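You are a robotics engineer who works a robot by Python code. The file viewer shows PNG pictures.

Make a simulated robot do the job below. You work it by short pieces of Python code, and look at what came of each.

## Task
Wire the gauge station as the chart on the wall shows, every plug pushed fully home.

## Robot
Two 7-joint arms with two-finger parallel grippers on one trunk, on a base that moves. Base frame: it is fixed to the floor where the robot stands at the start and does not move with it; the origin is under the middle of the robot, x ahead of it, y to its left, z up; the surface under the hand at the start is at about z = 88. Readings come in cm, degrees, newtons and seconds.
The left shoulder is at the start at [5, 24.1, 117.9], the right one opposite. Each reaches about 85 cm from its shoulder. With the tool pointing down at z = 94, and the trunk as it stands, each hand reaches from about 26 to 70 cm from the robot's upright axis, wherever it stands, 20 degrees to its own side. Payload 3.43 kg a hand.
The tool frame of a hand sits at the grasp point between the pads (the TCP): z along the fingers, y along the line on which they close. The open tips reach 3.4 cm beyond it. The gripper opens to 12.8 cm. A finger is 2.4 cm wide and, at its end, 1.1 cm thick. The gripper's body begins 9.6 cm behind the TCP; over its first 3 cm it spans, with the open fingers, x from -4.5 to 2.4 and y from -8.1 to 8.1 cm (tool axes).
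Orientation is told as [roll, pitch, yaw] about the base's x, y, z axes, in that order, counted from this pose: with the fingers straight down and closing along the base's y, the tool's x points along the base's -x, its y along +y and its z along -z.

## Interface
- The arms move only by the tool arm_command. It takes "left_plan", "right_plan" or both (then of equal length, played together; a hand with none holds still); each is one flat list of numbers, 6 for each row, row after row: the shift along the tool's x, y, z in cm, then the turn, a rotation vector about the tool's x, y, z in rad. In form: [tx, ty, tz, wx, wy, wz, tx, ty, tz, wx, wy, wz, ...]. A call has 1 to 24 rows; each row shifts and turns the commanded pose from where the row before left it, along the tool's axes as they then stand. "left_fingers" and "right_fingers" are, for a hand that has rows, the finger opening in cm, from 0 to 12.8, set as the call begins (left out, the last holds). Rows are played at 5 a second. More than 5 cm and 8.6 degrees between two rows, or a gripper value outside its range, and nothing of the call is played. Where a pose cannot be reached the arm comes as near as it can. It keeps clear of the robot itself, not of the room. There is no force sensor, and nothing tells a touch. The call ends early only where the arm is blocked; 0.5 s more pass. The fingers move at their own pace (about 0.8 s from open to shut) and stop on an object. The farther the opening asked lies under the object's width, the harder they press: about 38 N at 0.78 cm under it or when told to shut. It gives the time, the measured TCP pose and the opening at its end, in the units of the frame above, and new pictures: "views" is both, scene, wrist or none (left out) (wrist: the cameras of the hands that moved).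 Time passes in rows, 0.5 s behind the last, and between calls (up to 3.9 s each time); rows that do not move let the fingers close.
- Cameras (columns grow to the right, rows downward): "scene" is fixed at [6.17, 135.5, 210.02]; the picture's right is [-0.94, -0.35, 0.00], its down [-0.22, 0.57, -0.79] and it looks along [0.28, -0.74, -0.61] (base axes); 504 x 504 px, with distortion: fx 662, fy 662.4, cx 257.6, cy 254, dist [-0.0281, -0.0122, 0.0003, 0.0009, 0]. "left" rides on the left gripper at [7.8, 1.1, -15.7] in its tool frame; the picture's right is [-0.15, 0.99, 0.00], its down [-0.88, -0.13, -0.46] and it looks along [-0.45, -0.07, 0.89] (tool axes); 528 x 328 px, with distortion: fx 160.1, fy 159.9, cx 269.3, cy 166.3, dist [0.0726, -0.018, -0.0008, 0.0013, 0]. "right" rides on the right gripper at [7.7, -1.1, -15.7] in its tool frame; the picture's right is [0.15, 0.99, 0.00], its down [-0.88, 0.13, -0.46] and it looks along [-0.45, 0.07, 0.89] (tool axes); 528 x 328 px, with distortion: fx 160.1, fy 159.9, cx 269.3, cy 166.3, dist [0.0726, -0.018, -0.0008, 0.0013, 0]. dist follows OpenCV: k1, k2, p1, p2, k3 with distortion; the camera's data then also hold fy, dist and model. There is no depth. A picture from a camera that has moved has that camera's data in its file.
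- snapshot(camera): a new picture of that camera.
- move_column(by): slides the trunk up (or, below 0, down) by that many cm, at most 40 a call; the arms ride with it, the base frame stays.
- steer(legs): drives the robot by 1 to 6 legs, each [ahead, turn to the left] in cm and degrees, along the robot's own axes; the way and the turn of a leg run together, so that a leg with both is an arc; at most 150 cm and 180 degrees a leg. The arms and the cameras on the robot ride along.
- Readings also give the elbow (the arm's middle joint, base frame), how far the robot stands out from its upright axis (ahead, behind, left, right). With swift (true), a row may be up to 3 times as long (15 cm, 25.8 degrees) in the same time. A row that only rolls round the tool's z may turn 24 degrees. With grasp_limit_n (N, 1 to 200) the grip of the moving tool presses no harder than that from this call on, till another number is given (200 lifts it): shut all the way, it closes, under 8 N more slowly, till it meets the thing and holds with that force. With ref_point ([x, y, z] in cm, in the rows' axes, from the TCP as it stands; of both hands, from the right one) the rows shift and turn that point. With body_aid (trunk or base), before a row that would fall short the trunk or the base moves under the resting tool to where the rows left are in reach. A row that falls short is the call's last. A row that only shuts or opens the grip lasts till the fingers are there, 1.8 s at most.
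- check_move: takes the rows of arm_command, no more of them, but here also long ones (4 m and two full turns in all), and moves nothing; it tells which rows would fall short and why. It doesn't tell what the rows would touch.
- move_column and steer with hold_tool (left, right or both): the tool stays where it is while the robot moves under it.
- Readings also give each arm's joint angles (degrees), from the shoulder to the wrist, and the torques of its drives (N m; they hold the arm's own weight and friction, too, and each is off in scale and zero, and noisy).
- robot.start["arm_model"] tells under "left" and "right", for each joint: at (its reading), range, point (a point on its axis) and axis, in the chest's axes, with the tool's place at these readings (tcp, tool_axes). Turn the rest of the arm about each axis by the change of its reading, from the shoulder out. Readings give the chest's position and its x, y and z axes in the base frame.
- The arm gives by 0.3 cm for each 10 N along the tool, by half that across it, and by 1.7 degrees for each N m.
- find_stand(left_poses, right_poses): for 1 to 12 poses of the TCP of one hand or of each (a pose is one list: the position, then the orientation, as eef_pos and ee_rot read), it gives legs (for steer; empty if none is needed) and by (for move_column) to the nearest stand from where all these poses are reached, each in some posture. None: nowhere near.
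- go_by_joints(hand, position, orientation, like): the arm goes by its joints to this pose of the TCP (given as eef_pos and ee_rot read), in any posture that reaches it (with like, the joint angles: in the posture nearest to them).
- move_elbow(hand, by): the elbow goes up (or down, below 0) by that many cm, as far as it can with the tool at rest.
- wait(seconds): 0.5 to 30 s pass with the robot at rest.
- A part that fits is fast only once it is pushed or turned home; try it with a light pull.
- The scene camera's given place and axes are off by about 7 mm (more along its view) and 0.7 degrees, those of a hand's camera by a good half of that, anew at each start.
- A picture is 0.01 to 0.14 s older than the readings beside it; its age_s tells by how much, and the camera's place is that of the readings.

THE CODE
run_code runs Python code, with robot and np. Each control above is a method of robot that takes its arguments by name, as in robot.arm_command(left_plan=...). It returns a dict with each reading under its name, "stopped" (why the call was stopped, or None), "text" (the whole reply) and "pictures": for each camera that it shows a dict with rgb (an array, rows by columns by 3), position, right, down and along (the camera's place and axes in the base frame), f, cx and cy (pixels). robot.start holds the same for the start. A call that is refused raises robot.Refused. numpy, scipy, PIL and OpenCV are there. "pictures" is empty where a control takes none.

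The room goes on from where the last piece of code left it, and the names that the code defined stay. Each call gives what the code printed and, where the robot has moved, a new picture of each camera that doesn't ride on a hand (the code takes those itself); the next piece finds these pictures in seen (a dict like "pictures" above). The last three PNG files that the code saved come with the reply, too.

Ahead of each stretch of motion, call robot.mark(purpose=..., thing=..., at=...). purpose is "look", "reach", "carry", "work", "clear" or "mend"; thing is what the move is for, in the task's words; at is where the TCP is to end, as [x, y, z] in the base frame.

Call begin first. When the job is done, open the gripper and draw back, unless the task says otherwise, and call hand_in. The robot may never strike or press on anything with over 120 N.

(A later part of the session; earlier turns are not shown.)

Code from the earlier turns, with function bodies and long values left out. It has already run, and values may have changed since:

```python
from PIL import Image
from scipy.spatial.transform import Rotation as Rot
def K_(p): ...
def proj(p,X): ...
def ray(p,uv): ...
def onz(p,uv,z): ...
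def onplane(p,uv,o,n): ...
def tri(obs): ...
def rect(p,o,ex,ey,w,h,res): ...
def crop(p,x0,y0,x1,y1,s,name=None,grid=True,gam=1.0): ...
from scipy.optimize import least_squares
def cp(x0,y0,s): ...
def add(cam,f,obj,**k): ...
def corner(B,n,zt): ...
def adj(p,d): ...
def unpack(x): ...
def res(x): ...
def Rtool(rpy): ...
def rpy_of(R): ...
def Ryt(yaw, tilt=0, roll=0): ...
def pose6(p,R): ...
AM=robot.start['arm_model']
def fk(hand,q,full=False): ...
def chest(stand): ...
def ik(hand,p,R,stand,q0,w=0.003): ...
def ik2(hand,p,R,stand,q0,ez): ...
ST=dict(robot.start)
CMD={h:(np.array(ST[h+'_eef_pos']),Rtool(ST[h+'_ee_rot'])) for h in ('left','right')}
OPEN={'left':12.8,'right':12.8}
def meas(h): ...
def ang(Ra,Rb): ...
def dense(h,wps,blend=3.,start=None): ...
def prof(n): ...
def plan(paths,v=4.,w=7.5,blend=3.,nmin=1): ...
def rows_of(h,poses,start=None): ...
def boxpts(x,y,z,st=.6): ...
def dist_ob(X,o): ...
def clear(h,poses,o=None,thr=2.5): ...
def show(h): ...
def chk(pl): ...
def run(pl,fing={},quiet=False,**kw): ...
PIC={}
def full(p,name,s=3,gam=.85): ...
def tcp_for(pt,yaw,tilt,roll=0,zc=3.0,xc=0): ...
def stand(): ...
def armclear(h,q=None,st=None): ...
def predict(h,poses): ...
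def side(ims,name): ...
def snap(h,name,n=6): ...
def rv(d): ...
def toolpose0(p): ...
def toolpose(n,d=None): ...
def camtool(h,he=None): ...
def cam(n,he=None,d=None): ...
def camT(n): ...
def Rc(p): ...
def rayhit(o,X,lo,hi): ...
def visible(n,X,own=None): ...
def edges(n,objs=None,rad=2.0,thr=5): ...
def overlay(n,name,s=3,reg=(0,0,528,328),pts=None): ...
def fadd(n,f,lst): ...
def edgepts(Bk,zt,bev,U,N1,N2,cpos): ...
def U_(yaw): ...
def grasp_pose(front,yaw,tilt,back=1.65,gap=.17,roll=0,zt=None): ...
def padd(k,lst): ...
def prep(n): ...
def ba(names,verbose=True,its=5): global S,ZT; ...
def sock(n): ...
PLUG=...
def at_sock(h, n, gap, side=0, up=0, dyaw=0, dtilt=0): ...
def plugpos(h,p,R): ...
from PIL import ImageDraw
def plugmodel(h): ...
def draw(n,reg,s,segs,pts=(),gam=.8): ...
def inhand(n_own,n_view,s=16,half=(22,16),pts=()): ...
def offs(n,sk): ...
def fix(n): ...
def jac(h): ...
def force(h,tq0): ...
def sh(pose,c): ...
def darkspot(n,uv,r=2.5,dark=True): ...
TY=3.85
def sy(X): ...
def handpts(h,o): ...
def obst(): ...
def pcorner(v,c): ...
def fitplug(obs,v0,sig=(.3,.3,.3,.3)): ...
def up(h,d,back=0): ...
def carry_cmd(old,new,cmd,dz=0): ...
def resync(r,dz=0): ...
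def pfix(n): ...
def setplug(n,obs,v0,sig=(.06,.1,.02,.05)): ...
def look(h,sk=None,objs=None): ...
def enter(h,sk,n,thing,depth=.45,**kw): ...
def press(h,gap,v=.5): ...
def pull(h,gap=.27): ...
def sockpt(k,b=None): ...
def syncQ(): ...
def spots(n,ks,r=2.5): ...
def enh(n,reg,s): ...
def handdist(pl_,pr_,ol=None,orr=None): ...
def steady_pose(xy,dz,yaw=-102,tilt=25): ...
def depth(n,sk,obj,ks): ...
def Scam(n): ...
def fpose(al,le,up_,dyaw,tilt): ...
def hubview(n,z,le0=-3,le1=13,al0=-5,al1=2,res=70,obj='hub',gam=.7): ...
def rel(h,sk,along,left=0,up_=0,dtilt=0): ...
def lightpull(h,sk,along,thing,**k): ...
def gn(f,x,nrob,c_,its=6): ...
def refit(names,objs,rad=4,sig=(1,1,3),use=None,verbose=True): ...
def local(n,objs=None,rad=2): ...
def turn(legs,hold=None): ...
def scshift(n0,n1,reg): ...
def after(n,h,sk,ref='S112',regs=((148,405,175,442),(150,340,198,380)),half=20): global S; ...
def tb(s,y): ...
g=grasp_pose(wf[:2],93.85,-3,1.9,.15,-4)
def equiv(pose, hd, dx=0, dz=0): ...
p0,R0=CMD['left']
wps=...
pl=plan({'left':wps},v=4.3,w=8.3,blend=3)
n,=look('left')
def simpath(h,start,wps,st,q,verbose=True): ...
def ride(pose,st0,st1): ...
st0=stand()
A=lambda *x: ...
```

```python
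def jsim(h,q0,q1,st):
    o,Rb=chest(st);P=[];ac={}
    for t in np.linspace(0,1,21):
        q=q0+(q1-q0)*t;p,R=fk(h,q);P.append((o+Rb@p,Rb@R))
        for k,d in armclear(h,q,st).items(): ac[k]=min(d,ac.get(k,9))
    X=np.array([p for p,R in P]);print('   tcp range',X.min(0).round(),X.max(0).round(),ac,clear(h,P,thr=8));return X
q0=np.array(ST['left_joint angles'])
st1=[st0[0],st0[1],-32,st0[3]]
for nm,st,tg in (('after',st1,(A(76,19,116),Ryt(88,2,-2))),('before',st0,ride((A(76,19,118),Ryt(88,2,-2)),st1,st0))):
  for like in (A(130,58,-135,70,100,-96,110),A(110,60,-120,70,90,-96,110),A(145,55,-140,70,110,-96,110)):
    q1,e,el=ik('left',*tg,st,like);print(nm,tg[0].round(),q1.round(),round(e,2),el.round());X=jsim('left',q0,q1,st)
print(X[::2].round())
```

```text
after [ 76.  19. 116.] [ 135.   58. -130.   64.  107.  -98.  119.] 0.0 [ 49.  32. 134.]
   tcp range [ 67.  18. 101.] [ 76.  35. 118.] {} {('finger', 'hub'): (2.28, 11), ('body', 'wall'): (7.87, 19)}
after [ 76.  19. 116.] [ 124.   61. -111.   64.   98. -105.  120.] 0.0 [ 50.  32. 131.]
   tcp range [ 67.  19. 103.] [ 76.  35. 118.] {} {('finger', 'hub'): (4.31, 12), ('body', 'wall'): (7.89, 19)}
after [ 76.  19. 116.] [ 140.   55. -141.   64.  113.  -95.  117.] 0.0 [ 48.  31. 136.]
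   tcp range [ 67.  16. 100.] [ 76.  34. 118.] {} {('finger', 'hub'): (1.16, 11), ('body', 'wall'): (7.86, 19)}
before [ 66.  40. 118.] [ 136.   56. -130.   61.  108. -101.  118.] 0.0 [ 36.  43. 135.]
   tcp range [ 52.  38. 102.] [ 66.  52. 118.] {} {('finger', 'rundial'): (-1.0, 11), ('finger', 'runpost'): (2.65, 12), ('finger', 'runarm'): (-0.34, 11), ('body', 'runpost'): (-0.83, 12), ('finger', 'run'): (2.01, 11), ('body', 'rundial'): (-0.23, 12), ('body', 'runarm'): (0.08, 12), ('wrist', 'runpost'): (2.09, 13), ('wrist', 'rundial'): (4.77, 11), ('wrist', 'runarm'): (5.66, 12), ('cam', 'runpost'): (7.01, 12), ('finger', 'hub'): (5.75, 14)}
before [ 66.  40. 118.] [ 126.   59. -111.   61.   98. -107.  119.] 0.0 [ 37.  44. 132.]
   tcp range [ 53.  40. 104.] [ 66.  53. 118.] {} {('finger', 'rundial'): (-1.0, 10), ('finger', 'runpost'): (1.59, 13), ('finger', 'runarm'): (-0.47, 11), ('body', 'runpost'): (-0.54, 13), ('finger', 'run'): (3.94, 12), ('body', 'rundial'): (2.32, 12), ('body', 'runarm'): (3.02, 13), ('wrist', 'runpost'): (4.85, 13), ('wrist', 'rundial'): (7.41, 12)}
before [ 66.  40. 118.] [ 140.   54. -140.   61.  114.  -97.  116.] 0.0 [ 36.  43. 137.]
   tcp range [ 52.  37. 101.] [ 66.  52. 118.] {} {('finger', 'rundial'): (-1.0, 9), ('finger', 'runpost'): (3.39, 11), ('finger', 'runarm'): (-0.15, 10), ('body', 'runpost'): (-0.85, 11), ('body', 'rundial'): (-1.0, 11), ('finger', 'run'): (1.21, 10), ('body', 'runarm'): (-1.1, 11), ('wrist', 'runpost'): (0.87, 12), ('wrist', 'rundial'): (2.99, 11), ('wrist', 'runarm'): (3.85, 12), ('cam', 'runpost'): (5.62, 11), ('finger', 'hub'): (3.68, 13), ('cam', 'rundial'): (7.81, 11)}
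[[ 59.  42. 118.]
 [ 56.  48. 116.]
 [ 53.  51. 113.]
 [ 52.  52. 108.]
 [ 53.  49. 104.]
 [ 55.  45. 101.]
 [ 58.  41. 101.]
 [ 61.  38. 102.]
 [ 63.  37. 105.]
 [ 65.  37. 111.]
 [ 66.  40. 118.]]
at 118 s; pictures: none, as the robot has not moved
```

```python
OPEN['left']=2.0
for hd in (-34,-38,-42,-46,-50):
  for dz in (0,-3):
    st1=[st0[0],st0[1],hd,st0[3]+dz];p=ride(CMD['left'],st0,st1);print(hd,dz,p[0].round())
    q,p=simpath('left',p,[(g[0]+[-.7,0,12],g[1]),g],st1,np.array(ST['left_joint angles']))
OPEN['left']=2.6
snap('right','R119',6);full(PIC['R119'],'a_R119.png',2)
crop(PIC['SL118'],340,150,504,504,4,'t_L118.png',gam=.7)
```

```text
-34 0 [ 71.  21. 118.]
  q [-64. 138.   0.  56. 162. -50.  99.] err 1.8 margin 2 j 1 elb [ 54.  22. 131.] {('fore', 'wall'): 4.7} {('body', 'wall'): (0.81, 9), ('finger', 'rail'): (-0.13, 9), ('finger', 'table'): (0.0, 9)}
-34 -3 [ 71.  21. 114.]
  q [-64. 139.   1.  51. 162. -56.  99.] err 0.64 margin 2 j 1 elb [ 54.  22. 128.] {('fore', 'wall'): 4.6} {('body', 'wall'): (0.81, 8), ('finger', 'rail'): (-0.13, 8), ('finger', 'table'): (0.0, 8)}
-38 0 [ 72.  16. 118.]
  q [-64. 132.   0.  53. 160. -52.  99.] err 0.47 margin 2 j 1 elb [ 55.  22. 130.] {('fore', 'wall'): 4.5} {('body', 'wall'): (0.81, 9), ('finger', 'rail'): (-0.13, 9), ('finger', 'table'): (0.0, 9)}
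-38 -3 [ 72.  16. 114.]
  q [-64. 123.  23.  52. 133. -62. 109.] err 0.0 margin 2 j 1 elb [ 55.  26. 126.] {('fore', 'wall'): 4.4, ('upper', 'deppost'): 4.6} {('body', 'wall'): (0.81, 8), ('finger', 'rail'): (-0.13, 8), ('finger', 'table'): (0.0, 8)}
-42 0 [ 73.  12. 118.]
  q [-64. 115.  24.  55. 128. -59. 110.] err 0.0 margin 2 j 1 elb [ 55.  26. 127.] {('fore', 'wall'): 4.4} {('body', 'wall'): (0.81, 9), ('finger', 'rail'): (-0.13, 9), ('finger', 'table'): (0.0, 9)}
-42 -3 [ 73.  12. 114.]
  q [-58. 114.  23.  57. 125. -63. 112.] err 0.0 margin 8 j 1 elb [ 55.  27. 125.] {('fore', 'wall'): 4.4, ('upper', 'deppost'): 4.3} {('body', 'wall'): (0.81, 8), ('finger', 'rail'): (-0.13, 8), ('finger', 'table'): (0.0, 8)}
-46 0 [ 74.   7. 118.]
  q [-55. 107.  19.  59. 122. -60. 112.] err 0.0 margin 11 j 1 elb [ 55.  27. 127.] {('fore', 'wall'): 4.4} {('body', 'wall'): (0.81, 9), ('finger', 'rail'): (-0.13, 9), ('finger', 'table'): (0.0, 9)}
-46 -3 [ 74.   7. 114.]
  q [-47. 106.  17.  60. 118. -65. 114.] err 0.0 margin 19 j 1 elb [ 55.  28. 125.] {('upper', 'deppost'): 4.2, ('fore', 'wall'): 4.4} {('body', 'wall'): (0.81, 9), ('finger', 'rail'): (-0.13, 9), ('finger', 'table'): (0.0, 9)}
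-50 0 [ 74.   2. 118.]
  q [  9.  83. -14.  61.  87. -78. 117.] err 0.0 margin 20 j 6 elb [ 54.  29. 119.] {('fore', 'wall'): 4.4, ('upper', 'deppost'): 4.3} {('body', 'wall'): (0.81, 10), ('finger', 'rail'): (-0.13, 10), ('finger', 'table'): (0.0, 10)}
-50 -3 [ 74.   2. 114.]
  q [  7.  86. -10.  63.  88. -81. 117.] err 0.0 margin 20 j 6 elb [ 54.  29. 117.] {('upper', 'deppost'): 1.8, ('fore', 'wall'): 4.4} {('body', 'wall'): (0.81, 9), ('finger', 'rail'): (-0.13, 9), ('finger', 'table'): (0.0, 9)}
at 118 s; pictures: a_R119.png, t_L118.png
```

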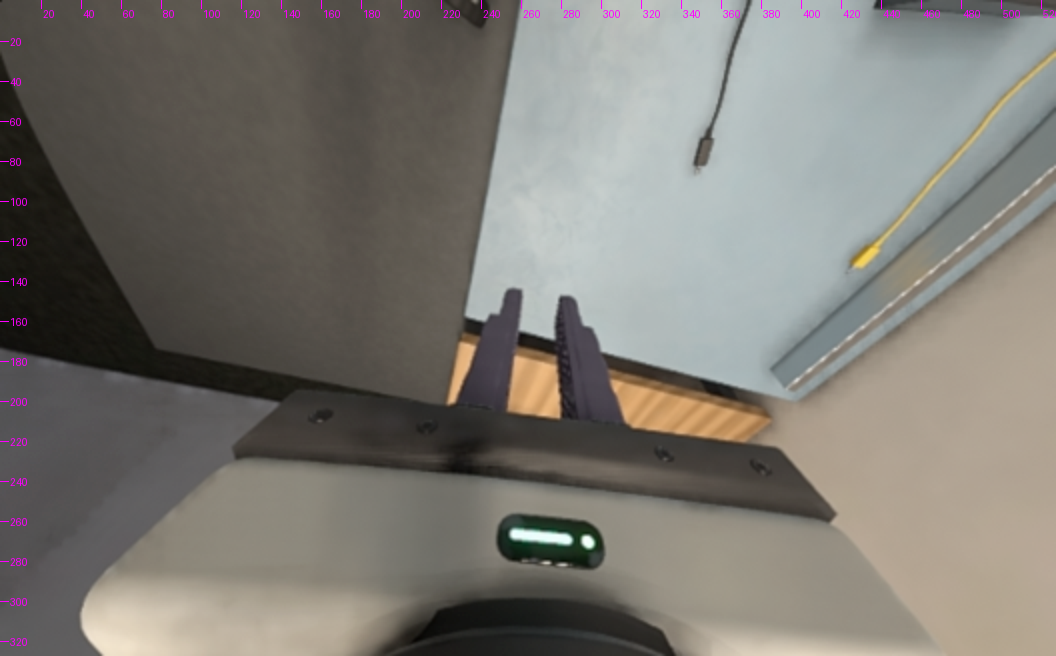

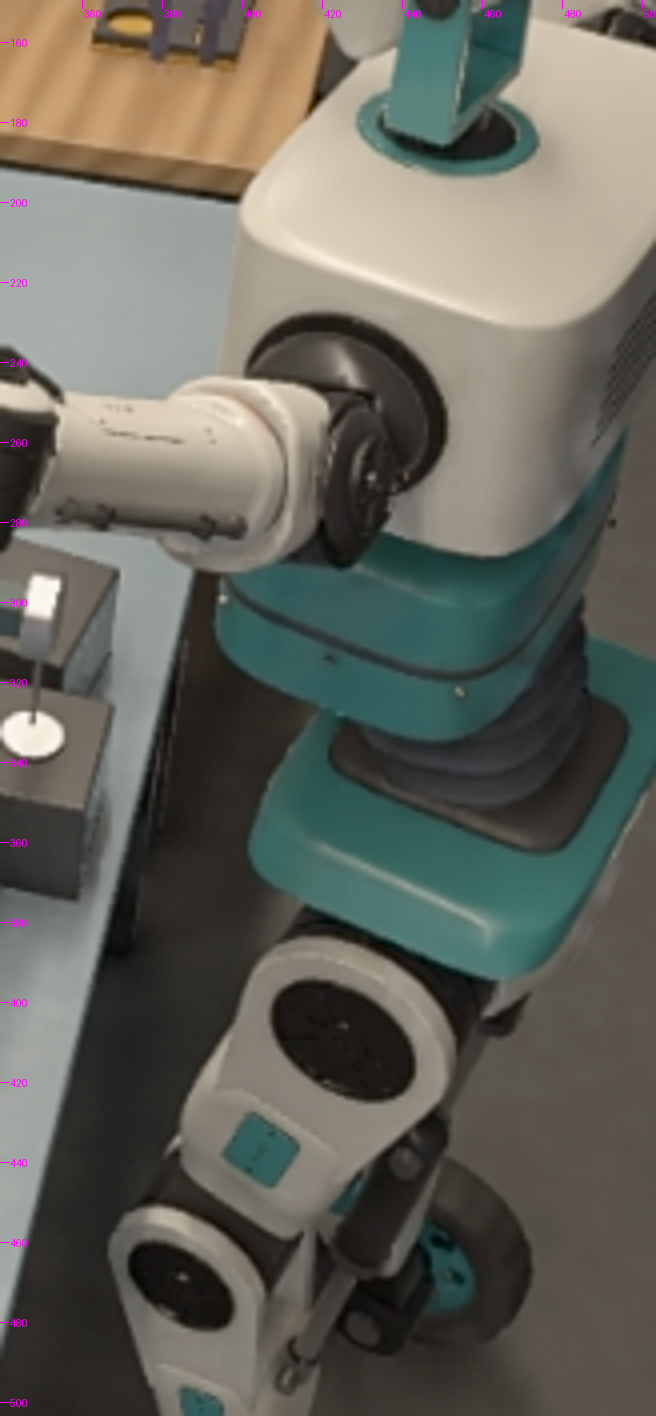

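```python
S=Scam('SL118');c=cp(340,150,4);st=stand();o,Rb=chest(st)
loc=lambda X:(Rb.T@(X-[st[0],st[1],0])).round(1)
for z in (70,75,80,85,90): print(z,'axis px',proj(S,A(st[0],st[1],z))[0].round(),[loc(onz(S,c(*uv),z)) for uv in ((250,850),(500,940),(330,750),(540,850),(630,720))])
for nm,uv in (('hip',(340,1025)),('knee',(180,1270)),('wheel',(440,1260)),('kneefront',(112,1260)),('hipfront',(235,1000))):
    print(nm,[loc(onplane(S,c(*uv),o+Rb@[0,y,0],Rb[:,1])) for y in (14,18,22)])
```

```text
70 axis px [441. 377.] [array([11.5,  0.9, 70. ]), array([-6.5, -0.9, 70. ]), array([ 10.8, -11.8,  70. ]), array([ -5.8, -10.6,  70. ]), array([ -6.8, -27.4,  70. ])]
75 axis px [444. 364.] [array([10. ,  5.6, 75. ]), array([-7.4,  3.9, 75. ]), array([ 9.3, -6.7, 75. ]), array([-6.7, -5.5, 75. ]), array([ -7.7, -21.7,  75. ])]
80 axis px [447. 352.] [array([ 8.4, 10.2, 80. ]), array([-8.3,  8.6, 80. ]), array([ 7.8, -1.5, 80. ]), array([-7.7, -0.4, 80. ]), array([ -8.5, -16. ,  80. ])]
85 axis px [450. 338.] [array([ 6.9, 14.9, 85. ]), array([-9.2, 13.4, 85. ]), array([ 6.3,  3.6, 85. ]), array([-8.6,  4.7, 85. ]), array([ -9.4, -10.3,  85. ])]
90 axis px [453. 325.] [array([ 5.4, 19.6, 90. ]), array([-10.1,  18.1,  90. ]), array([ 4.8,  8.7, 90. ]), array([-9.5,  9.8, 90. ]), array([-10.3,  -4.6,  90. ])]
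hip [array([-0.8, 14. , 72.1]), array([-1.8, 18. , 76.7]), array([-2.8, 22. , 81.4])]
knee [array([ 7.1, 14. , 38.7]), array([ 5.8, 18. , 44.5]), array([ 4.5, 22. , 50.3])]
wheel [array([-10.8,  14. ,  54.1]), array([-11.5,  18. ,  59.4]), array([-12.2,  22. ,  64.6])]
kneefront [array([12.5, 14. , 35.7]), array([11. , 18. , 41.6]), array([ 9.5, 22. , 47.5])]
hipfront [array([ 6.5, 14. , 69.8]), array([ 5.2, 18. , 74.6]), array([ 4. , 22. , 79.3])]
at 118 s; pictures: none, as the robot has not moved
```

```python
robot.mark(purpose='reach',thing='white lead, plug for HUB USB',at=list(map(float,g[0])))
r=turn([[0,-30]]);print(r['text'][:600])
n,=look('left');full(PIC[n],'a_'+n+'.png')
```

```text
stand [  6.97  -0.32 -29.19 122.6 ] stopped in leg 1: the robot was blocked (the scanner: something stands in the base's way); the commanded pose is now the measured one
left [ 68.63  25.9  117.69] [ 0.3 -6.  79.4] err [0. 0. 0.] [0. 0. 0.] open 2.56 q [-17.7, 122.1, 19.7, 81.2, 114.6, -96.0, 110.9] elb [42.01, 37.37, 138.26] chest z 122.6
right [ 24.45 -40.57 117.87] [  0.  -11.8 -93.7] err [0. 0. 0.] [0. 0. 0.] open 2.29 q [138.7, 55.0, -107.7, 121.3, -64.5, 103.3, -53.3] elb [-0.64, -51.4, 136.85] chest z 122.6
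t: 123.5
left_eef_pos: [68.63, 25.9, 117.69]
left_ee_rot: [0.3, -6.0, 79.4]
left_opening: 2.56
left_joint angles: [-17.7, 122.1, 19.7, 81.2, 114.6, -96.0, 110.9]
left_joint torques: [10.18, 9.87, 7.1, -3.69, -0.25, -0.17, -0.06]
left_elbow: [42.01, 37.37, 138.26]
right_eef_pos: [24.45, -40.57, 117.87]
right_ee_rot: [0.0, -11.8, -93.7]
right_opening: 2.29
right_joint angles: [138.7, 55.0, -107.7, 121.3, -64.5, 103.3, -53.3]
right_joint torques: [8.02, -3.61, 4.52, -2.44, -0.13, 0.14, 0.03]
right_elbow: [-0.64, -51.4, 136.85]
trunk travel left (down, up): [-39.7, 0.4]
robot x, y, heading: [6.81,
L119 DP [-0.05  0.1  -0.05  0.07 -0.14  0.12] {'dep': (25, 0.42), 'rd': (79, 0.29), 'hub': (94, 0.28), 'run': (31, 0.15), 'disp': (35, 0.46)}
at 124 s; pictures: scene, a_L119.png
```

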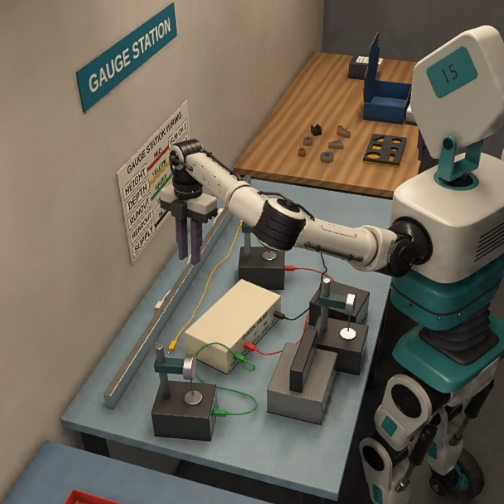

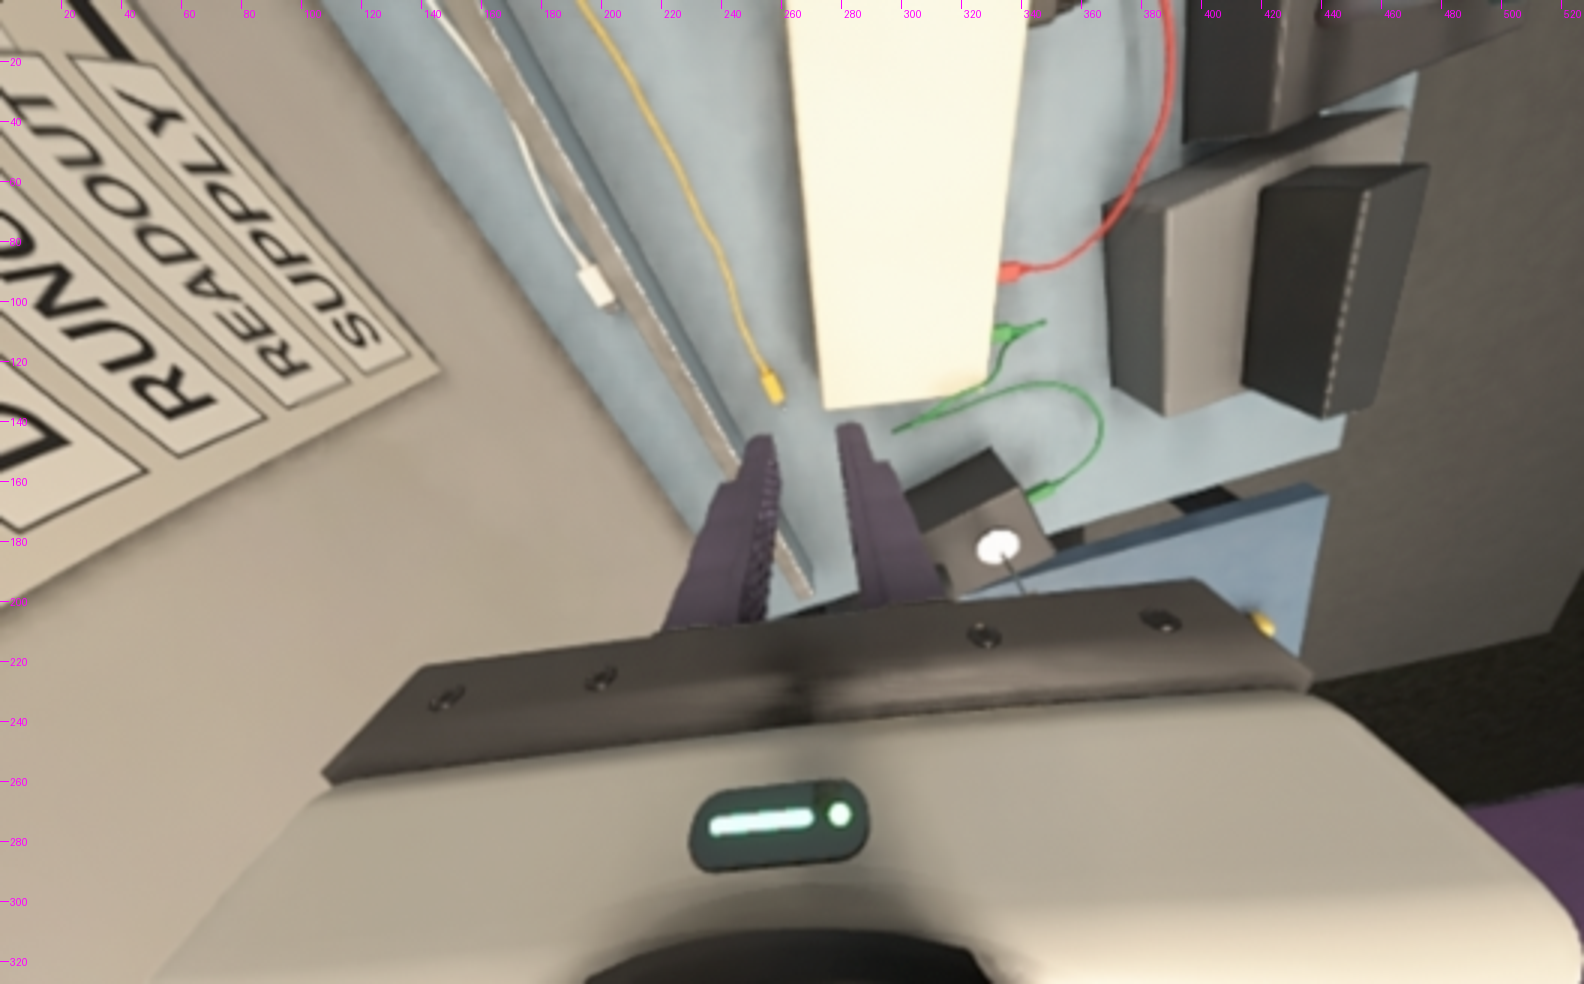

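```python
st=stand();q0=np.array(ST['left_joint angles'])
def ikq1(h,p,R,st,q0,q1):
    o,Rb=chest(st); pl=Rb.T@(np.array(p,float)-o); Rl=Rb.T@R
    def f(x):
        pt,Rt=fk(h,np.r_[q1,x]); return np.concatenate([pt-pl,30*Rot.from_matrix(Rt@Rl.T).as_rotvec()])
    s=least_squares(f,q0[1:]);q=np.r_[q1,s.x];return q,np.linalg.norm(s.fun),Rb@fk(h,q,True)[2][3]+o
for tg in ((A(76,19,114),Ryt(90,2,-2)),(A(80,18,108),Ryt(93,-3,-4)),(A(72,22,116),Ryt(88,2,-10))):
  for q1_ in (50,65,80,95,110):
    q1,e,el=ikq1('left',*tg,st,A(90,62,-70,64,80,-105,120),q1_);print(tg[0].round(),q1.round(),round(e,2),el.round());X=jsim('left',q0,q1,st)
```

```text
[ 76.  19. 114.] [  50.   47.   -0.   89.   42. -131.  115.] 7.7 [ 49.  30. 111.]
   tcp range [ 67.  21. 107.] [ 72.  37. 118.] {('upper', 'deppost'): 0.9, ('upper', 'depdial'): 3.8, ('upper', 'deparm'): 3.8} {('finger', 'hub'): (7.36, 16)}
[ 76.  19. 114.] [  65.   36.   -0.   74.   19. -137.  101.] 2.65 [ 53.  23. 114.]
   tcp range [ 68.  19. 106.] [ 74.  40. 118.] {('upper', 'deppost'): 0.8, ('upper', 'depdial'): 4.3, ('upper', 'deparm'): 4.4} {('finger', 'hub'): (7.16, 14)}
[ 76.  19. 114.] [  80.   50.  -35.   63.   54. -126.  116.] 0.0 [ 52.  28. 121.]
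   tcp range [ 68.  19. 106.] [ 76.  40. 118.] {('upper', 'deppost'): 4.7} {('finger', 'hub'): (7.0, 14), ('body', 'wall'): (7.98, 20)}
[ 76.  19. 114.] [  95.   57.  -67.   63.   76. -115.  122.] 0.0 [ 51.  31. 125.]
   tcp range [ 67.  19. 105.] [ 76.  39. 118.] {} {('finger', 'hub'): (5.79, 13), ('body', 'wall'): (7.98, 20)}
[ 76.  19. 114.] [ 110.   59.  -93.   63.   90. -107.  123.] 0.0 [ 50.  32. 129.]
   tcp range [ 66.  19. 103.] [ 76.  38. 118.] {} {('finger', 'hub'): (3.82, 12), ('body', 'wall'): (7.98, 20)}
[ 80.  18. 108.] [  50.   43.   -0.   79.   37. -120.  113.] 5.76 [ 50.  28. 110.]
   tcp range [ 68.  19. 103.] [ 76.  38. 118.] {('upper', 'deppost'): -0.3, ('upper', 'depdial'): 3.3, ('upper', 'deparm'): 2.7} {('finger', 'hub'): (4.59, 15), ('finger', 'rail'): (7.18, 17)}
[ 80.  18. 108.] [  65.   35.   -0.   61.   21. -123.  103.] 1.12 [ 53.  22. 114.]
   tcp range [ 68.  18. 103.] [ 79.  42. 118.] {('upper', 'deppost'): 0.6, ('upper', 'depdial'): 4.2, ('upper', 'deparm'): 4.1} {('finger', 'hub'): (6.08, 15), ('finger', 'rail'): (6.64, 16), ('body', 'wall'): (5.45, 20)}
[ 80.  18. 108.] [  80.   52.  -48.   55.   65. -108.  118.] 0.0 [ 52.  29. 120.]
   tcp range [ 68.  18. 102.] [ 80.  40. 118.] {('upper', 'deppost'): 4.9} {('finger', 'hub'): (3.73, 14), ('finger', 'rail'): (5.61, 15), ('body', 'wall'): (4.5, 20), ('finger', 'wall'): (7.42, 20), ('wrist', 'wall'): (7.95, 20)}
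[ 80.  18. 108.] [ 95.  56. -79.  55.  84. -99. 120.] 0.0 [ 51.  31. 125.]
   tcp range [ 68.  18. 100.] [ 80.  39. 118.] {} {('finger', 'hub'): (1.61, 13), ('finger', 'rail'): (4.52, 15), ('body', 'wall'): (4.5, 20), ('finger', 'wall'): (7.42, 20), ('wrist', 'wall'): (7.95, 20)}
[ 80.  18. 108.] [ 110.   56. -108.   55.  100.  -90.  120.] 0.0 [ 51.  31. 128.]
   tcp range [67. 18. 98.] [ 80.  38. 118.] {} {('finger', 'hub'): (-0.45, 12), ('body', 'runpost'): (7.92, 8), ('body', 'rundial'): (7.73, 8), ('finger', 'rail'): (3.58, 16), ('finger', 'table'): (6.04, 14), ('body', 'wall'): (4.5, 20), ('finger', 'wall'): (7.42, 20), ('wrist', 'wall'): (7.95, 20)}
[ 72.  22. 116.] [  50.   55.   -0.   96.   50. -131.  117.] 4.17 [ 48.  33. 113.]
   tcp range [ 66.  23. 111.] [ 70.  35. 118.] {('upper', 'deppost'): 2.9, ('upper', 'depdial'): 4.7} {}
[ 72.  22. 116.] [  65.   53.  -12.   84.   47. -134.  115.] 0.0 [ 51.  31. 116.]
   tcp range [ 67.  22. 110.] [ 72.  37. 118.] {('upper', 'deppost'): 3.6} {}
[ 72.  22. 116.] [  80.   67.  -44.   84.   72. -120.  125.] 0.0 [ 48.  36. 122.]
   tcp range [ 66.  22. 110.] [ 72.  37. 118.] {} {}
[ 72.  22. 116.] [  95.   71.  -65.   84.   80. -113.  127.] 0.0 [ 47.  38. 124.]
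   tcp range [ 66.  22. 110.] [ 72.  37. 118.] {} {}
[ 72.  22. 116.] [ 110.   72.  -85.   84.   86. -108.  128.] 0.0 [ 46.  38. 127.]
   tcp range [ 65.  22. 108.] [ 72.  37. 118.] {} {}
at 124 s; pictures: none, as the robot has not moved
```

```python
def elbow_to(h,pose,st,q,z):
    o,Rb=chest(st); pl=Rb.T@(pose[0]-o); Rl=Rb.T@pose[1];rg=np.array(AM[h]['range'])
    z0=(Rb@fk(h,q,True)[2][3]+o)[2]
    for zz in np.linspace(z0,z,16)[1:]:
        qq=np.clip(q,rg[:,0]+2.1,rg[:,1]-2.1)
        def f(x):
            pt,Rt,pts=fk(h,x,True); return np.concatenate([pt-pl,30*Rot.from_matrix(Rt@Rl.T).as_rotvec(),[.3*(pts[3][2]+o[2]-zz)],.002*(x-qq)])
        q=least_squares(f,qq,bounds=(rg[:,0]+2,rg[:,1]-2)).x
    return q,Rb@fk(h,q,True)[2][3]+o
OPEN['left']=2.0
for P1 in ((A(58,32,112),Ryt(80,6)),(A(55,31,110),Ryt(80,6)),(A(56,27,108),Ryt(80,6)),(A(60,30,108),Ryt(80,6,-12)),(A(64,28,107),Ryt(82,-5,-20)),(A(62,26,106),Ryt(82,-8,-20))):
    print(P1[0]);q,p=simpath('left',CMD['left'],[P1],st,q0)
    for z in (126,123):
        q2,el=elbow_to('left',P1,st,q,z);print('   elbow',q2.round(),el.round())
        simpath('left',P1,[(A(76,19,107),Ryt(92,0,-4)),(g[0]+[-.7,0,9],g[1]),g],st,q2)
OPEN['left']=2.6
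```

```text
[ 58.  32. 112.]
  q [ 33. 116. -27. 109. 108. -93. 116.] err 0.0 margin 13 j 6 elb [ 32.  46. 134.] {} {}
   elbow [  64.  101.  -44.  109.   97. -111.  119.] [ 35.  47. 126.]
  q [ 71.  45. -56.  35.  67. -85. 109.] err 0.0 margin 2 j 6 elb [ 53.  25. 116.] {('upper', 'deppost'): 2.4, ('fore', 'wall'): 4.4} {('body', 'wall'): (0.81, 11), ('finger', 'rail'): (-0.13, 11), ('finger', 'table'): (0.0, 11)}
   elbow [  76.  100.  -54.  110.   95. -113.  120.] [ 35.  47. 125.]
  q [ 71.  45. -59.  35.  69. -84. 109.] err 0.0 margin 2 j 6 elb [ 53.  26. 116.] {('upper', 'deppost'): 2.6, ('fore', 'wall'): 4.4} {('body', 'wall'): (0.81, 11), ('finger', 'rail'): (-0.13, 11), ('finger', 'table'): (0.0, 11)}
[ 55.  31. 110.]
  q [ 36. 121. -33. 118. 110. -87. 118.] err 0.0 margin 15 j 6 elb [ 30.  46. 136.] {} {}
   elbow [  71.  106.  -53.  118.   98. -107.  123.] [ 33.  48. 126.]
  q [ 71.  45. -58.  35.  69. -85. 109.] err 0.0 margin 5 j 6 elb [ 53.  26. 116.] {('upper', 'deppost'): 2.6, ('fore', 'wall'): 4.4} {('body', 'wall'): (0.81, 12), ('finger', 'rail'): (-0.13, 12), ('finger', 'table'): (0.0, 12)}
   elbow [  92.  103.  -70.  118.   95. -113.  124.] [ 34.  48. 123.]
  q [ 77.  47. -76.  35.  82. -80. 110.] err 0.0 margin 3 j 6 elb [ 53.  26. 118.] {('upper', 'deppost'): 3.5, ('fore', 'wall'): 4.4} {('body', 'wall'): (0.81, 12), ('finger', 'rail'): (-0.13, 12), ('finger', 'table'): (0.0, 12)}
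[ 56.  27. 108.]
  q [ 27. 114. -24. 119. 106. -87. 127.] err 0.0 margin 17 j 6 elb [ 34.  45. 134.] {} {}
   elbow [  58.  100.  -44.  119.   97. -104.  131.] [ 36.  46. 126.]
  q [ 69.  44. -51.  35.  64. -86. 108.] err 0.0 margin 3 j 6 elb [ 53.  25. 116.] {('upper', 'deppost'): 2.2, ('fore', 'wall'): 4.4} {('body', 'wall'): (0.81, 11), ('finger', 'rail'): (-0.13, 11), ('finger', 'table'): (0.0, 11)}
   elbow [  93.   97.  -75.  119.   94. -110.  131.] [ 37.  46. 123.]
  q [ 78.  47. -79.  35.  85. -80. 110.] err 0.0 margin 6 j 6 elb [ 53.  26. 118.] {('upper', 'deppost'): 3.7, ('fore', 'wall'): 4.4} {('body', 'wall'): (0.81, 11), ('finger', 'rail'): (-0.13, 11), ('finger', 'table'): (0.0, 11)}
[ 60.  30. 108.]
  q [ 34. 120. -36. 119. 101. -72. 122.] err 0.0 margin 19 j 6 elb [ 30.  46. 136.] {} {}
   elbow [ 70. 106. -58. 119.  90. -92. 124.] [ 32.  48. 126.]
  q [ 72.  45. -61.  35.  71. -84. 109.] err 0.0 margin 9 j 6 elb [ 53.  26. 116.] {('upper', 'deppost'): 2.7, ('fore', 'wall'): 4.4} {('body', 'wall'): (0.81, 10), ('finger', 'rail'): (-0.13, 10), ('finger', 'table'): (0.0, 10)}
   elbow [ 91. 104. -74. 119.  86. -98. 124.] [ 33.  48. 123.]
  q [ 77.  47. -78.  35.  84. -80. 110.] err 0.0 margin 14 j 6 elb [ 53.  26. 118.] {('upper', 'deppost'): 3.6, ('fore', 'wall'): 4.4} {('body', 'wall'): (0.81, 10), ('finger', 'rail'): (-0.13, 10), ('finger', 'table'): (0.0, 10)}
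[ 64.  28. 107.]
  q [ 35. 119. -42. 115. 106. -57. 116.] err 0.0 margin 22 j 6 elb [ 31.  46. 135.] {} {}
   elbow [ 71. 108. -63. 115.  93. -76. 120.] [ 32.  48. 126.]
  q [ 73.  46. -65.  35.  74. -83. 110.] err 0.0 margin 12 j 6 elb [ 53.  26. 117.] {('upper', 'deppost'): 3.0, ('fore', 'wall'): 4.4} {('body', 'wall'): (0.81, 9), ('finger', 'rail'): (-0.13, 9), ('finger', 'table'): (0.0, 9)}
   elbow [ 90. 106. -78. 115.  90. -82. 120.] [ 32.  48. 123.]
  q [ 78.  47. -80.  35.  86. -79. 110.] err 0.0 margin 17 j 6 elb [ 53.  26. 118.] {('upper', 'deppost'): 3.7, ('fore', 'wall'): 4.4} {('body', 'wall'): (0.81, 9), ('finger', 'rail'): (-0.13, 9), ('finger', 'table'): (0.0, 9)}
[ 62.  26. 106.]
  q [ 37. 120. -45. 120. 107. -54. 118.] err 0.0 margin 21 j 6 elb [ 30.  46. 135.] {} {}
   elbow [ 73. 110. -67. 120.  95. -72. 122.] [ 30.  48. 126.]
  q [ 74.  46. -67.  35.  76. -83. 110.] err 0.0 margin 12 j 6 elb [ 53.  26. 117.] {('upper', 'deppost'): 3.1, ('fore', 'wall'): 4.4} {('body', 'wall'): (0.81, 10), ('finger', 'rail'): (-0.13, 10), ('finger', 'table'): (0.0, 10)}
   elbow [ 90. 108. -79. 120.  91. -78. 122.] [ 31.  48. 123.]
  q [ 78.  47. -81.  35.  86. -79. 110.] err 0.0 margin 17 j 6 elb [ 53.  26. 118.] {('upper', 'deppost'): 3.7, ('fore', 'wall'): 4.4} {('body', 'wall'): (0.81, 10), ('finger', 'rail'): (-0.13, 10), ('finger', 'table'): (0.0, 10)}
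at 124 s; pictures: none, as the robot has not moved
```

```python
P1=(A(66.5,25,106.5),Ryt(84,-6,-25))
q,p=simpath('left',CMD['left'],[P1],st,q0)
pl=plan({'left':[P1]},v=4,w=7);chk(pl)
run(pl,{'left':2.1})
el=ST['left_elbow'][2];q2,e2=elbow_to('left',P1,st,np.array(ST['left_joint angles']),122.5);print(el,q2.round(),e2)
r=robot.move_elbow(hand='left',by=float(122.5-el));ST.update(r);print(r['stopped']);show('left')
n,=look('left');full(PIC[n],'a_'+n+'.png')
```

```text
q [ 30. 115. -37. 116.  98. -53. 126.] err 0.0 margin 22 j 6 elb [ 33.  46. 134.] {} {}
rows 5
every row is in reach
left {}
left [ 66.55  24.98 106.34] [-25.1   5.5  81.6] err [ 0.05 -0.02 -0.16] [-0.06  0.03  0.14] open 2.07 q [-5.1, 63.7, 36.4, 116.6, 66.8, -103.1, 119.9] elb [37.37, 43.19, 109.7] chest z 122.6
109.7 [-64.  78.  78. 116.  81. -81. 126.] [ 34.66  47.02 120.24]
None
left [ 66.56  25.13 106.47] [-25.    5.4  81.5] err [ 0.06  0.13 -0.03] [0.05 0.11 0.03] open 2.07 q [-56.4, 77.1, 71.8, 116.5, 79.9, -82.9, 125.9] elb [34.59, 47.29, 119.15] chest z 122.61
L120 DP [-0.    0.32 -0.    0.04 -0.02  0.35] {'rd': (21, 0.32), 'hub': (37, 0.22)}
at 127 s; pictures: scene, a_L120.png
```

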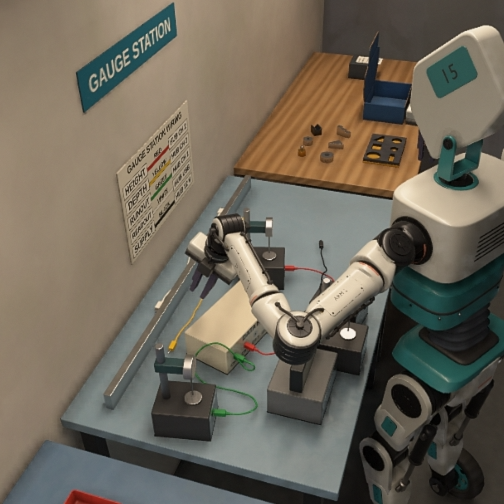

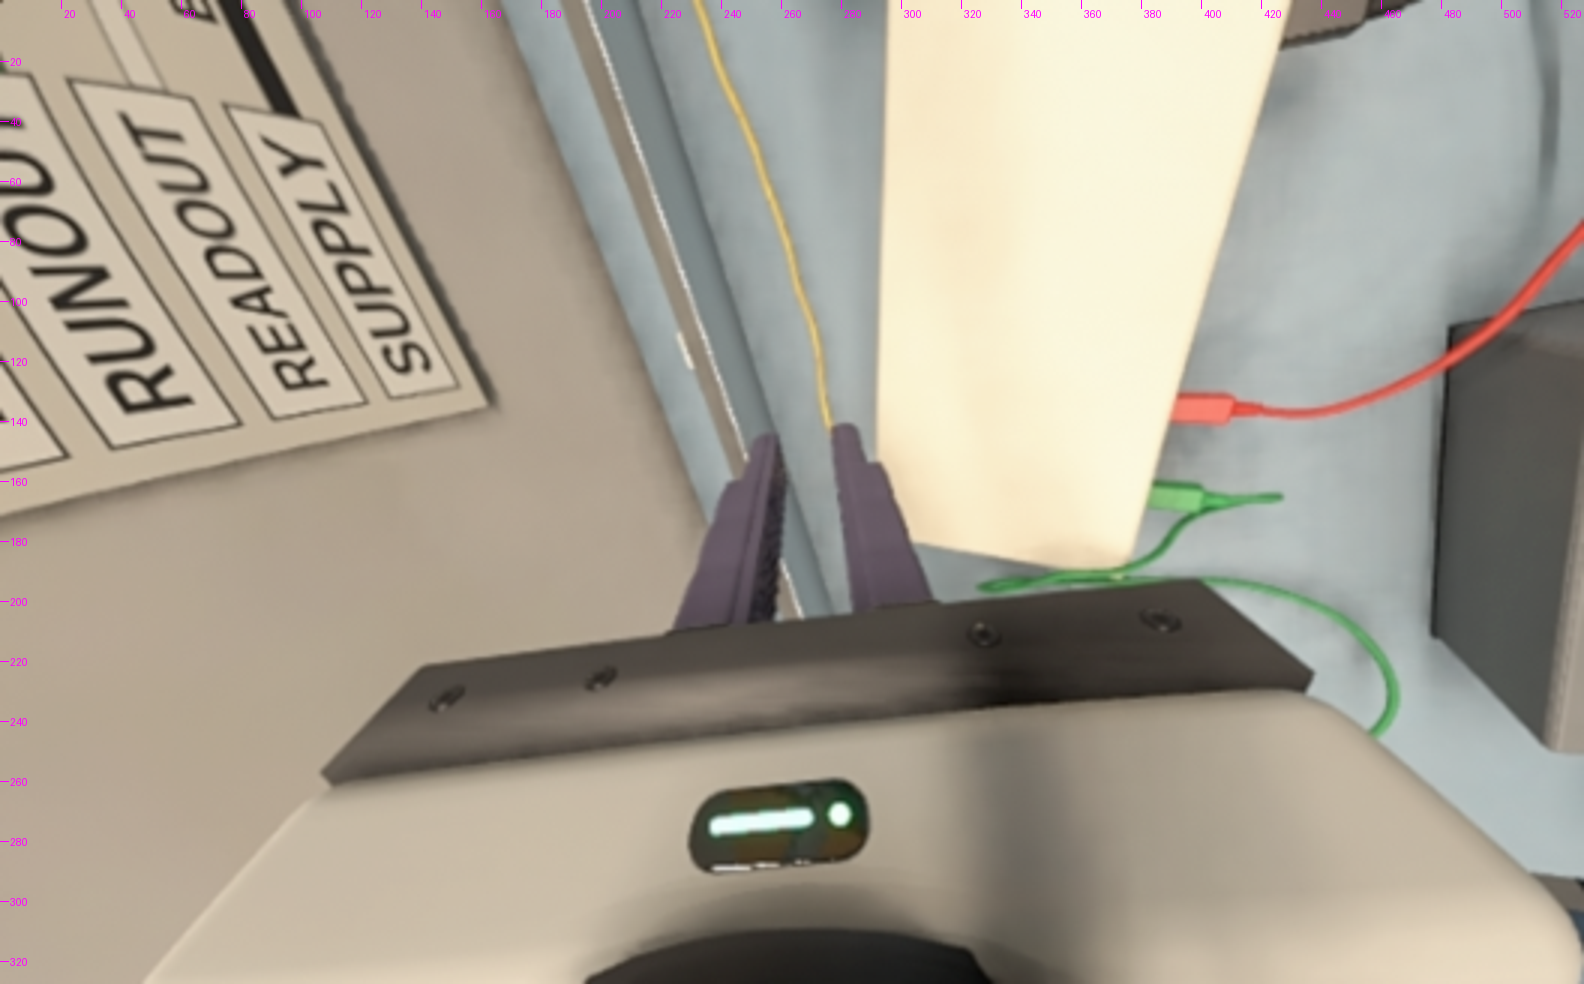

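```python
snap('scene','S120',12)
print('rd',scshift('SL118','S120',(262,385,332,428)),'disp',scshift('SL118','S120',(285,368,310,396)),'dep',scshift('SL118','S120',(345,345,372,378)))
```

```text
rd (array([0.05, 0.09]), 0.991) disp (array([0.06, 0.05]), 0.998) dep (array([-0.17,  0.28]), 0.978)
at 127 s; pictures: none, as the robot has not moved
```

```python
def fkj(h,q):
    m=AM[h];R=np.eye(3);t=np.zeros(3);P=[];Ax=[]
    for i in range(7):
        p=np.array(m['point'][i]);ax=np.array(m['axis'][i]);ax=ax/np.linalg.norm(ax);P.append(R@p+t);Ax.append(R@ax)
        a=np.radians(q[i]-m['at'][i]);K=np.array([[0,-ax[2],ax[1]],[ax[2],0,-ax[0]],[-ax[1],ax[0],0]]);Ri=np.eye(3)+np.sin(a)*K+(1-np.cos(a))*K@K
        t=t+R@(p-Ri@p);R=R@Ri
    pt=R@np.array(m['tcp'])+t;P=np.array(P);Ax=np.array(Ax)
    return pt,R@np.array(m['tool_axes']).T,np.vstack([np.cross(Ax,pt-P).T,30*Ax.T]),P
def ctl(h,q,rows,start,st,w=np.ones(7),k=0,sub=2,qref=None,it=3):
    o,Rb=chest(st);rg=np.array(AM[h]['range']);q=np.array(q,float);mid=rg.mean(1) if qref is None else qref;out=[];prev=start
    for p,R in rows:
        for s in range(1,sub+1):
            pp=prev[0]+(p-prev[0])*s/sub;RR=prev[1]@Rot.from_rotvec(Rot.from_matrix(prev[1].T@R).as_rotvec()*s/sub).as_matrix()
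            pl_=Rb.T@(pp-o);Rl=Rb.T@RR
            for i in range(it):
                pt,Rt,J,P=fkj(h,q);E=Rl@Rt.T;e=np.r_[pl_-pt,15*np.array([E[2,1]-E[1,2],E[0,2]-E[2,0],E[1,0]-E[0,1]])]
                Wi=1/w;Jp=(Wi[:,None]*J.T)@np.linalg.inv((J*Wi)@J.T+.05*np.eye(6));dq=np.degrees(Jp@e)
                if i==0: dq=dq+(np.eye(7)-Jp@J)@(k*(mid-q)*min(1,np.linalg.norm(e)/2))
                q=np.clip(q+dq,rg[:,0],rg[:,1])
        out.append((q.copy(),Rb@P[3]+o));prev=(p,R)
    return out
def mkrows(start,wps,**k):
    keep=CMD['left'];CMD['left']=start
    try: return plan({'left':wps},**k)['left']
    finally: CMD['left']=keep
C=lambda n:PIC[n]['cmd'];sA=PIC['L108']['stand']
D=[]
g1=C('L106');D.append((PIC['L108']['q'],mkrows(C('L108'),[(A(66.5,41.5,115),Ryt(90,15)),(g1[0]+[0,0,9],g1[1]),g1],v=4.2,w=8),C('L108'),sA,PIC['L106']['q']))
a=C('L112');p0,R0=C('L111');D.append((PIC['L111']['q'],mkrows(C('L111'),[(p0+[0,-.5,9],R0),(A(66,41,110),Ryt(92,15)),(A(52,42,112),Ryt(42,15)),(a[0]+[-1.2,-.8,11],Ryt(18,15)),(a[0]+[0,0,3],a[1]),a],v=4,w=8.2,blend=4),C('L111'),sA,PIC['L112']['q']))
p0,R0=C('L117');D.append((PIC['L117']['q'],mkrows(C('L117'),[(p0-R0[:,2]*5,R0),(p0-R0[:,2]*10+[-1,-1,1],Ryt(22,15)),(A(50,44,116),Ryt(55,12)),(A(59,42,117.5),Ryt(96,6))],v=4.3,w=8.3),C('L117'),sA,PIC['L118']['q']))
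D.append((PIC['L119']['q'],mkrows(C('L119'),[P1],v=4,w=7),C('L119'),PIC['L119']['stand'],[-5.1,63.7,36.4,116.6,66.8,-103.1,119.9]))
for k in (0,.01,.02,.04,.08,.15):
    print(k,[ (ctl('left',q,rows,s,st_,k=k)[-1][0][:3]-qe[:3]).round() for q,rows,s,st_,qe in D])
```

```text
0 [array([  6.,  -3., -14.]), array([16.,  5., -7.]), array([ 143.,  -50., -122.]), array([ 50.,  45., -82.])]
0.01 [array([-2.,  0.,  3.]), array([-14.,  -3.,   8.]), array([ 133.,  -50., -109.]), array([ 43.,  48., -77.])]
0.02 [array([-10.,   2.,  20.]), array([-36.,  -4.,  22.]), array([126., -50., -99.]), array([ 43.,  48., -77.])]
0.04 [array([-24.,   2.,  49.]), array([-60.,  -4.,  37.]), array([119., -51., -89.]), array([ 44.,  48., -78.])]
0.08 [array([-40.,  -5.,  86.]), array([-73.,  -2.,  45.]), array([114., -52., -81.]), array([ 45.,  47., -79.])]
0.15 [array([-46., -14., 108.]), array([-77.,  -2.,  47.]), array([ 2.,  2., -5.]), array([ 46.,  47., -79.])]
at 127 s; pictures: none, as the robot has not moved
```

```python
qn=np.array(ST['left_joint angles']);OPEN['left']=2.1
pre=(g[0]+[-.7,0,10],g[1])
def trace(q,rows,start,k=.007):
    T=ctl('left',q,rows,start,st,k=k);ac={}
    for q_,e in T:
        for kk,d in armclear('left',q_,st).items(): ac[kk]=min(d,ac.get(kk,9))
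    print('    q1',[int(t[0][0]) for t in T],'elbz',[int(t[1][2]) for t in T],T[-1][0].round(),ac)
for nm,wps in (('direct',[pre,g]),('high',[(A(74,21,111),Ryt(88,-4,-10)),pre,g]),('low',[(A(76,20,101),Ryt(90,-4,-18)),pre,g])):
    rows=mkrows(CMD['left'],wps,v=3,w=6);print(nm,len(rows),robot.check_move(left_plan=rows_of('left',rows))['text'][:200])
    trace(qn,rows,CMD['left'])
    for z in (116,113,110):
        q2,el=elbow_to('left',CMD['left'],st,qn,z);trace(q2,rows,CMD['left'])
```

```text
direct 11 every row is in reach
    q1 [-56, -56, -57, -59, -63, -66, -66, -66, -66, -66, -66] elbz [120, 121, 124, 126, 127, 128, 129, 130, 130, 130, 130] [-66. 138.  26.  41. 144. -61. 104.] {('fore', 'wall'): 4.9}
    q1 [-31, -31, -34, -41, -49, -58, -66, -66, -66, -66, -66] elbz [117, 120, 125, 129, 130, 130, 130, 130, 130, 130, 130] [-66. 139.  24.  41. 146. -61. 103.] {('fore', 'wall'): 4.8}
    q1 [-15, -13, -17, -31, -43, -54, -65, -66, -66, -66, -66] elbz [114, 119, 127, 132, 133, 132, 130, 130, 130, 130, 130] [-66. 140.  22.  41. 148. -61. 103.] {('fore', 'wall'): 4.8}
    q1 [-2, 4, 30, 43, 53, 62, 69, 69, 66, 65, 64] elbz [111, 114, 117, 114, 114, 114, 116, 115, 114, 114, 113] [ 65.  41. -33.  35.  48. -90. 106.] {('upper', 'disp'): 3.6, ('fore', 'disp'): 4.8, ('upper', 'deppost'): 1.2, ('fore', 'wall'): 4.4, ('upper', 'deparm'): 4.9}
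high 13 every row is in reach
    q1 [-55, -54, -54, -55, -58, -62, -66, -66, -66, -66, -66, -66, -66] elbz [120, 122, 125, 127, 128, 128, 128, 129, 130, 130, 130, 130, 130] [-66. 139.  25.  41. 145. -61. 104.] {('fore', 'wall'): 4.8}
    q1 [-31, -30, -32, -37, -44, -50, -57, -64, -66, -66, -66, -66, -66] elbz [117, 121, 126, 130, 131, 131, 131, 130, 130, 130, 130, 130, 130] [-66. 139.  24.  41. 146. -61. 103.] {('fore', 'wall'): 4.8}
    q1 [-14, -12, -17, -28, -37, -45, -53, -61, -66, -66, -66, -66, -66] elbz [115, 120, 129, 133, 134, 134, 133, 131, 130, 130, 130, 130, 130] [-66. 140.  22.  41. 148. -61. 103.] {('fore', 'wall'): 4.8}
    q1 [-1, 7, 64, 70, 72, 72, 73, 75, 75, 73, 70, 69, 68] elbz [112, 117, 121, 120, 119, 119, 118, 118, 118, 117, 116, 115, 115] [ 69.  44. -49.  35.  61. -87. 108.] {('upper', 'disp'): 4.3, ('upper', 'deppost'): 2.0, ('fore', 'wall'): 4.4}
low 11 every row is in reach
    q1 [-56, -57, -58, -60, -62, -66, -66, -66, -66, -66, -66] elbz [119, 121, 123, 124, 126, 127, 129, 130, 130, 130, 130] [-66. 138.  26.  41. 144. -61. 104.] {('fore', 'wall'): 4.9}
    q1 [-31, -32, -34, -39, -46, -55, -66, -66, -66, -66, -66] elbz [117, 119, 123, 127, 129, 130, 129, 130, 130, 130, 130] [-66. 139.  24.  41. 146. -61. 104.] {('fore', 'wall'): 4.8}
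    q1 [-15, -13, -14, -27, -39, -51, -64, -66, -66, -66, -66] elbz [114, 117, 124, 130, 132, 132, 130, 130, 130, 130, 130] [-66. 140.  23.  41. 148. -61. 103.] {('fore', 'wall'): 4.8}
    q1 [-3, 1, 15, 30, 42, 54, 67, 68, 66, 65, 64] elbz [110, 112, 115, 113, 112, 113, 115, 115, 114, 113, 113] [ 65.  40. -31.  35.  46. -91. 105.] {('upper', 'disp'): 3.2, ('fore', 'disp'): 4.4, ('upper', 'deppost'): 1.1, ('upper', 'depdial'): 4.9, ('fore', 'wall'): 4.4, ('upper', 'deparm'): 4.8}
at 127 s; pictures: scene
```

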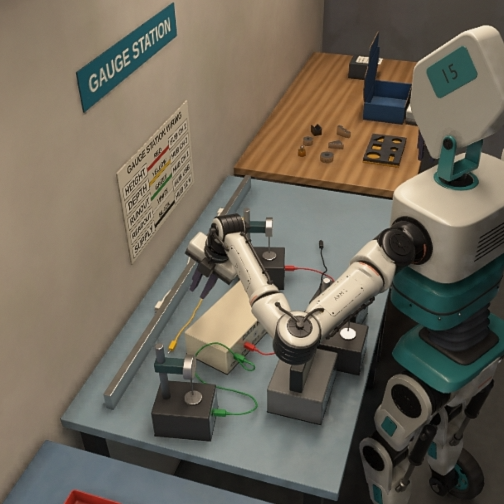

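```python
side([crop(PIC['L119'],180,75,220,115,16,gam=1.0),crop(PIC['L119'],126,105,166,145,16,gam=1.0)],'b_L119.png')
side([crop(PIC['L120'],208,95,248,135,16,gam=1.0),crop(PIC['L120'],144,115,184,155,16,gam=1.0)],'b_L120.png')
def tview(n,z,s0,s1,y0,y1,res=40,gam=.8):
    o=tb(s1,y1)+[0,0,z];a=rect(cam(n),o,-U_(TY+90),-U_(TY),y1-y0,s1-s0,res);a=(255*np.clip(a/np.percentile(a,99),0,1)**gam).astype(np.uint8)
    im=Image.fromarray(a);d=ImageDraw.Draw(im)
    for s in range(int(np.ceil(s0)),int(s1)+1): y=(s1-s)*res;d.line([0,y,10,y],fill=(255,0,255));d.text((12,y-5),str(s),fill=(255,0,255))
    for yy in range(int(np.ceil(y0)),int(y1)+1): x=(y1-yy)*res;d.line([x,0,x,10],fill=(255,0,255));d.text((x+2,10),str(yy),fill=(255,0,255))
    return im
side([tview('L119',88.8,78,94,6,20),tview('L119',88,78,94,6,20)],'c_L119.png')
```

```text
at 127 s; pictures: b_L119.png, b_L120.png, c_L119.png
```

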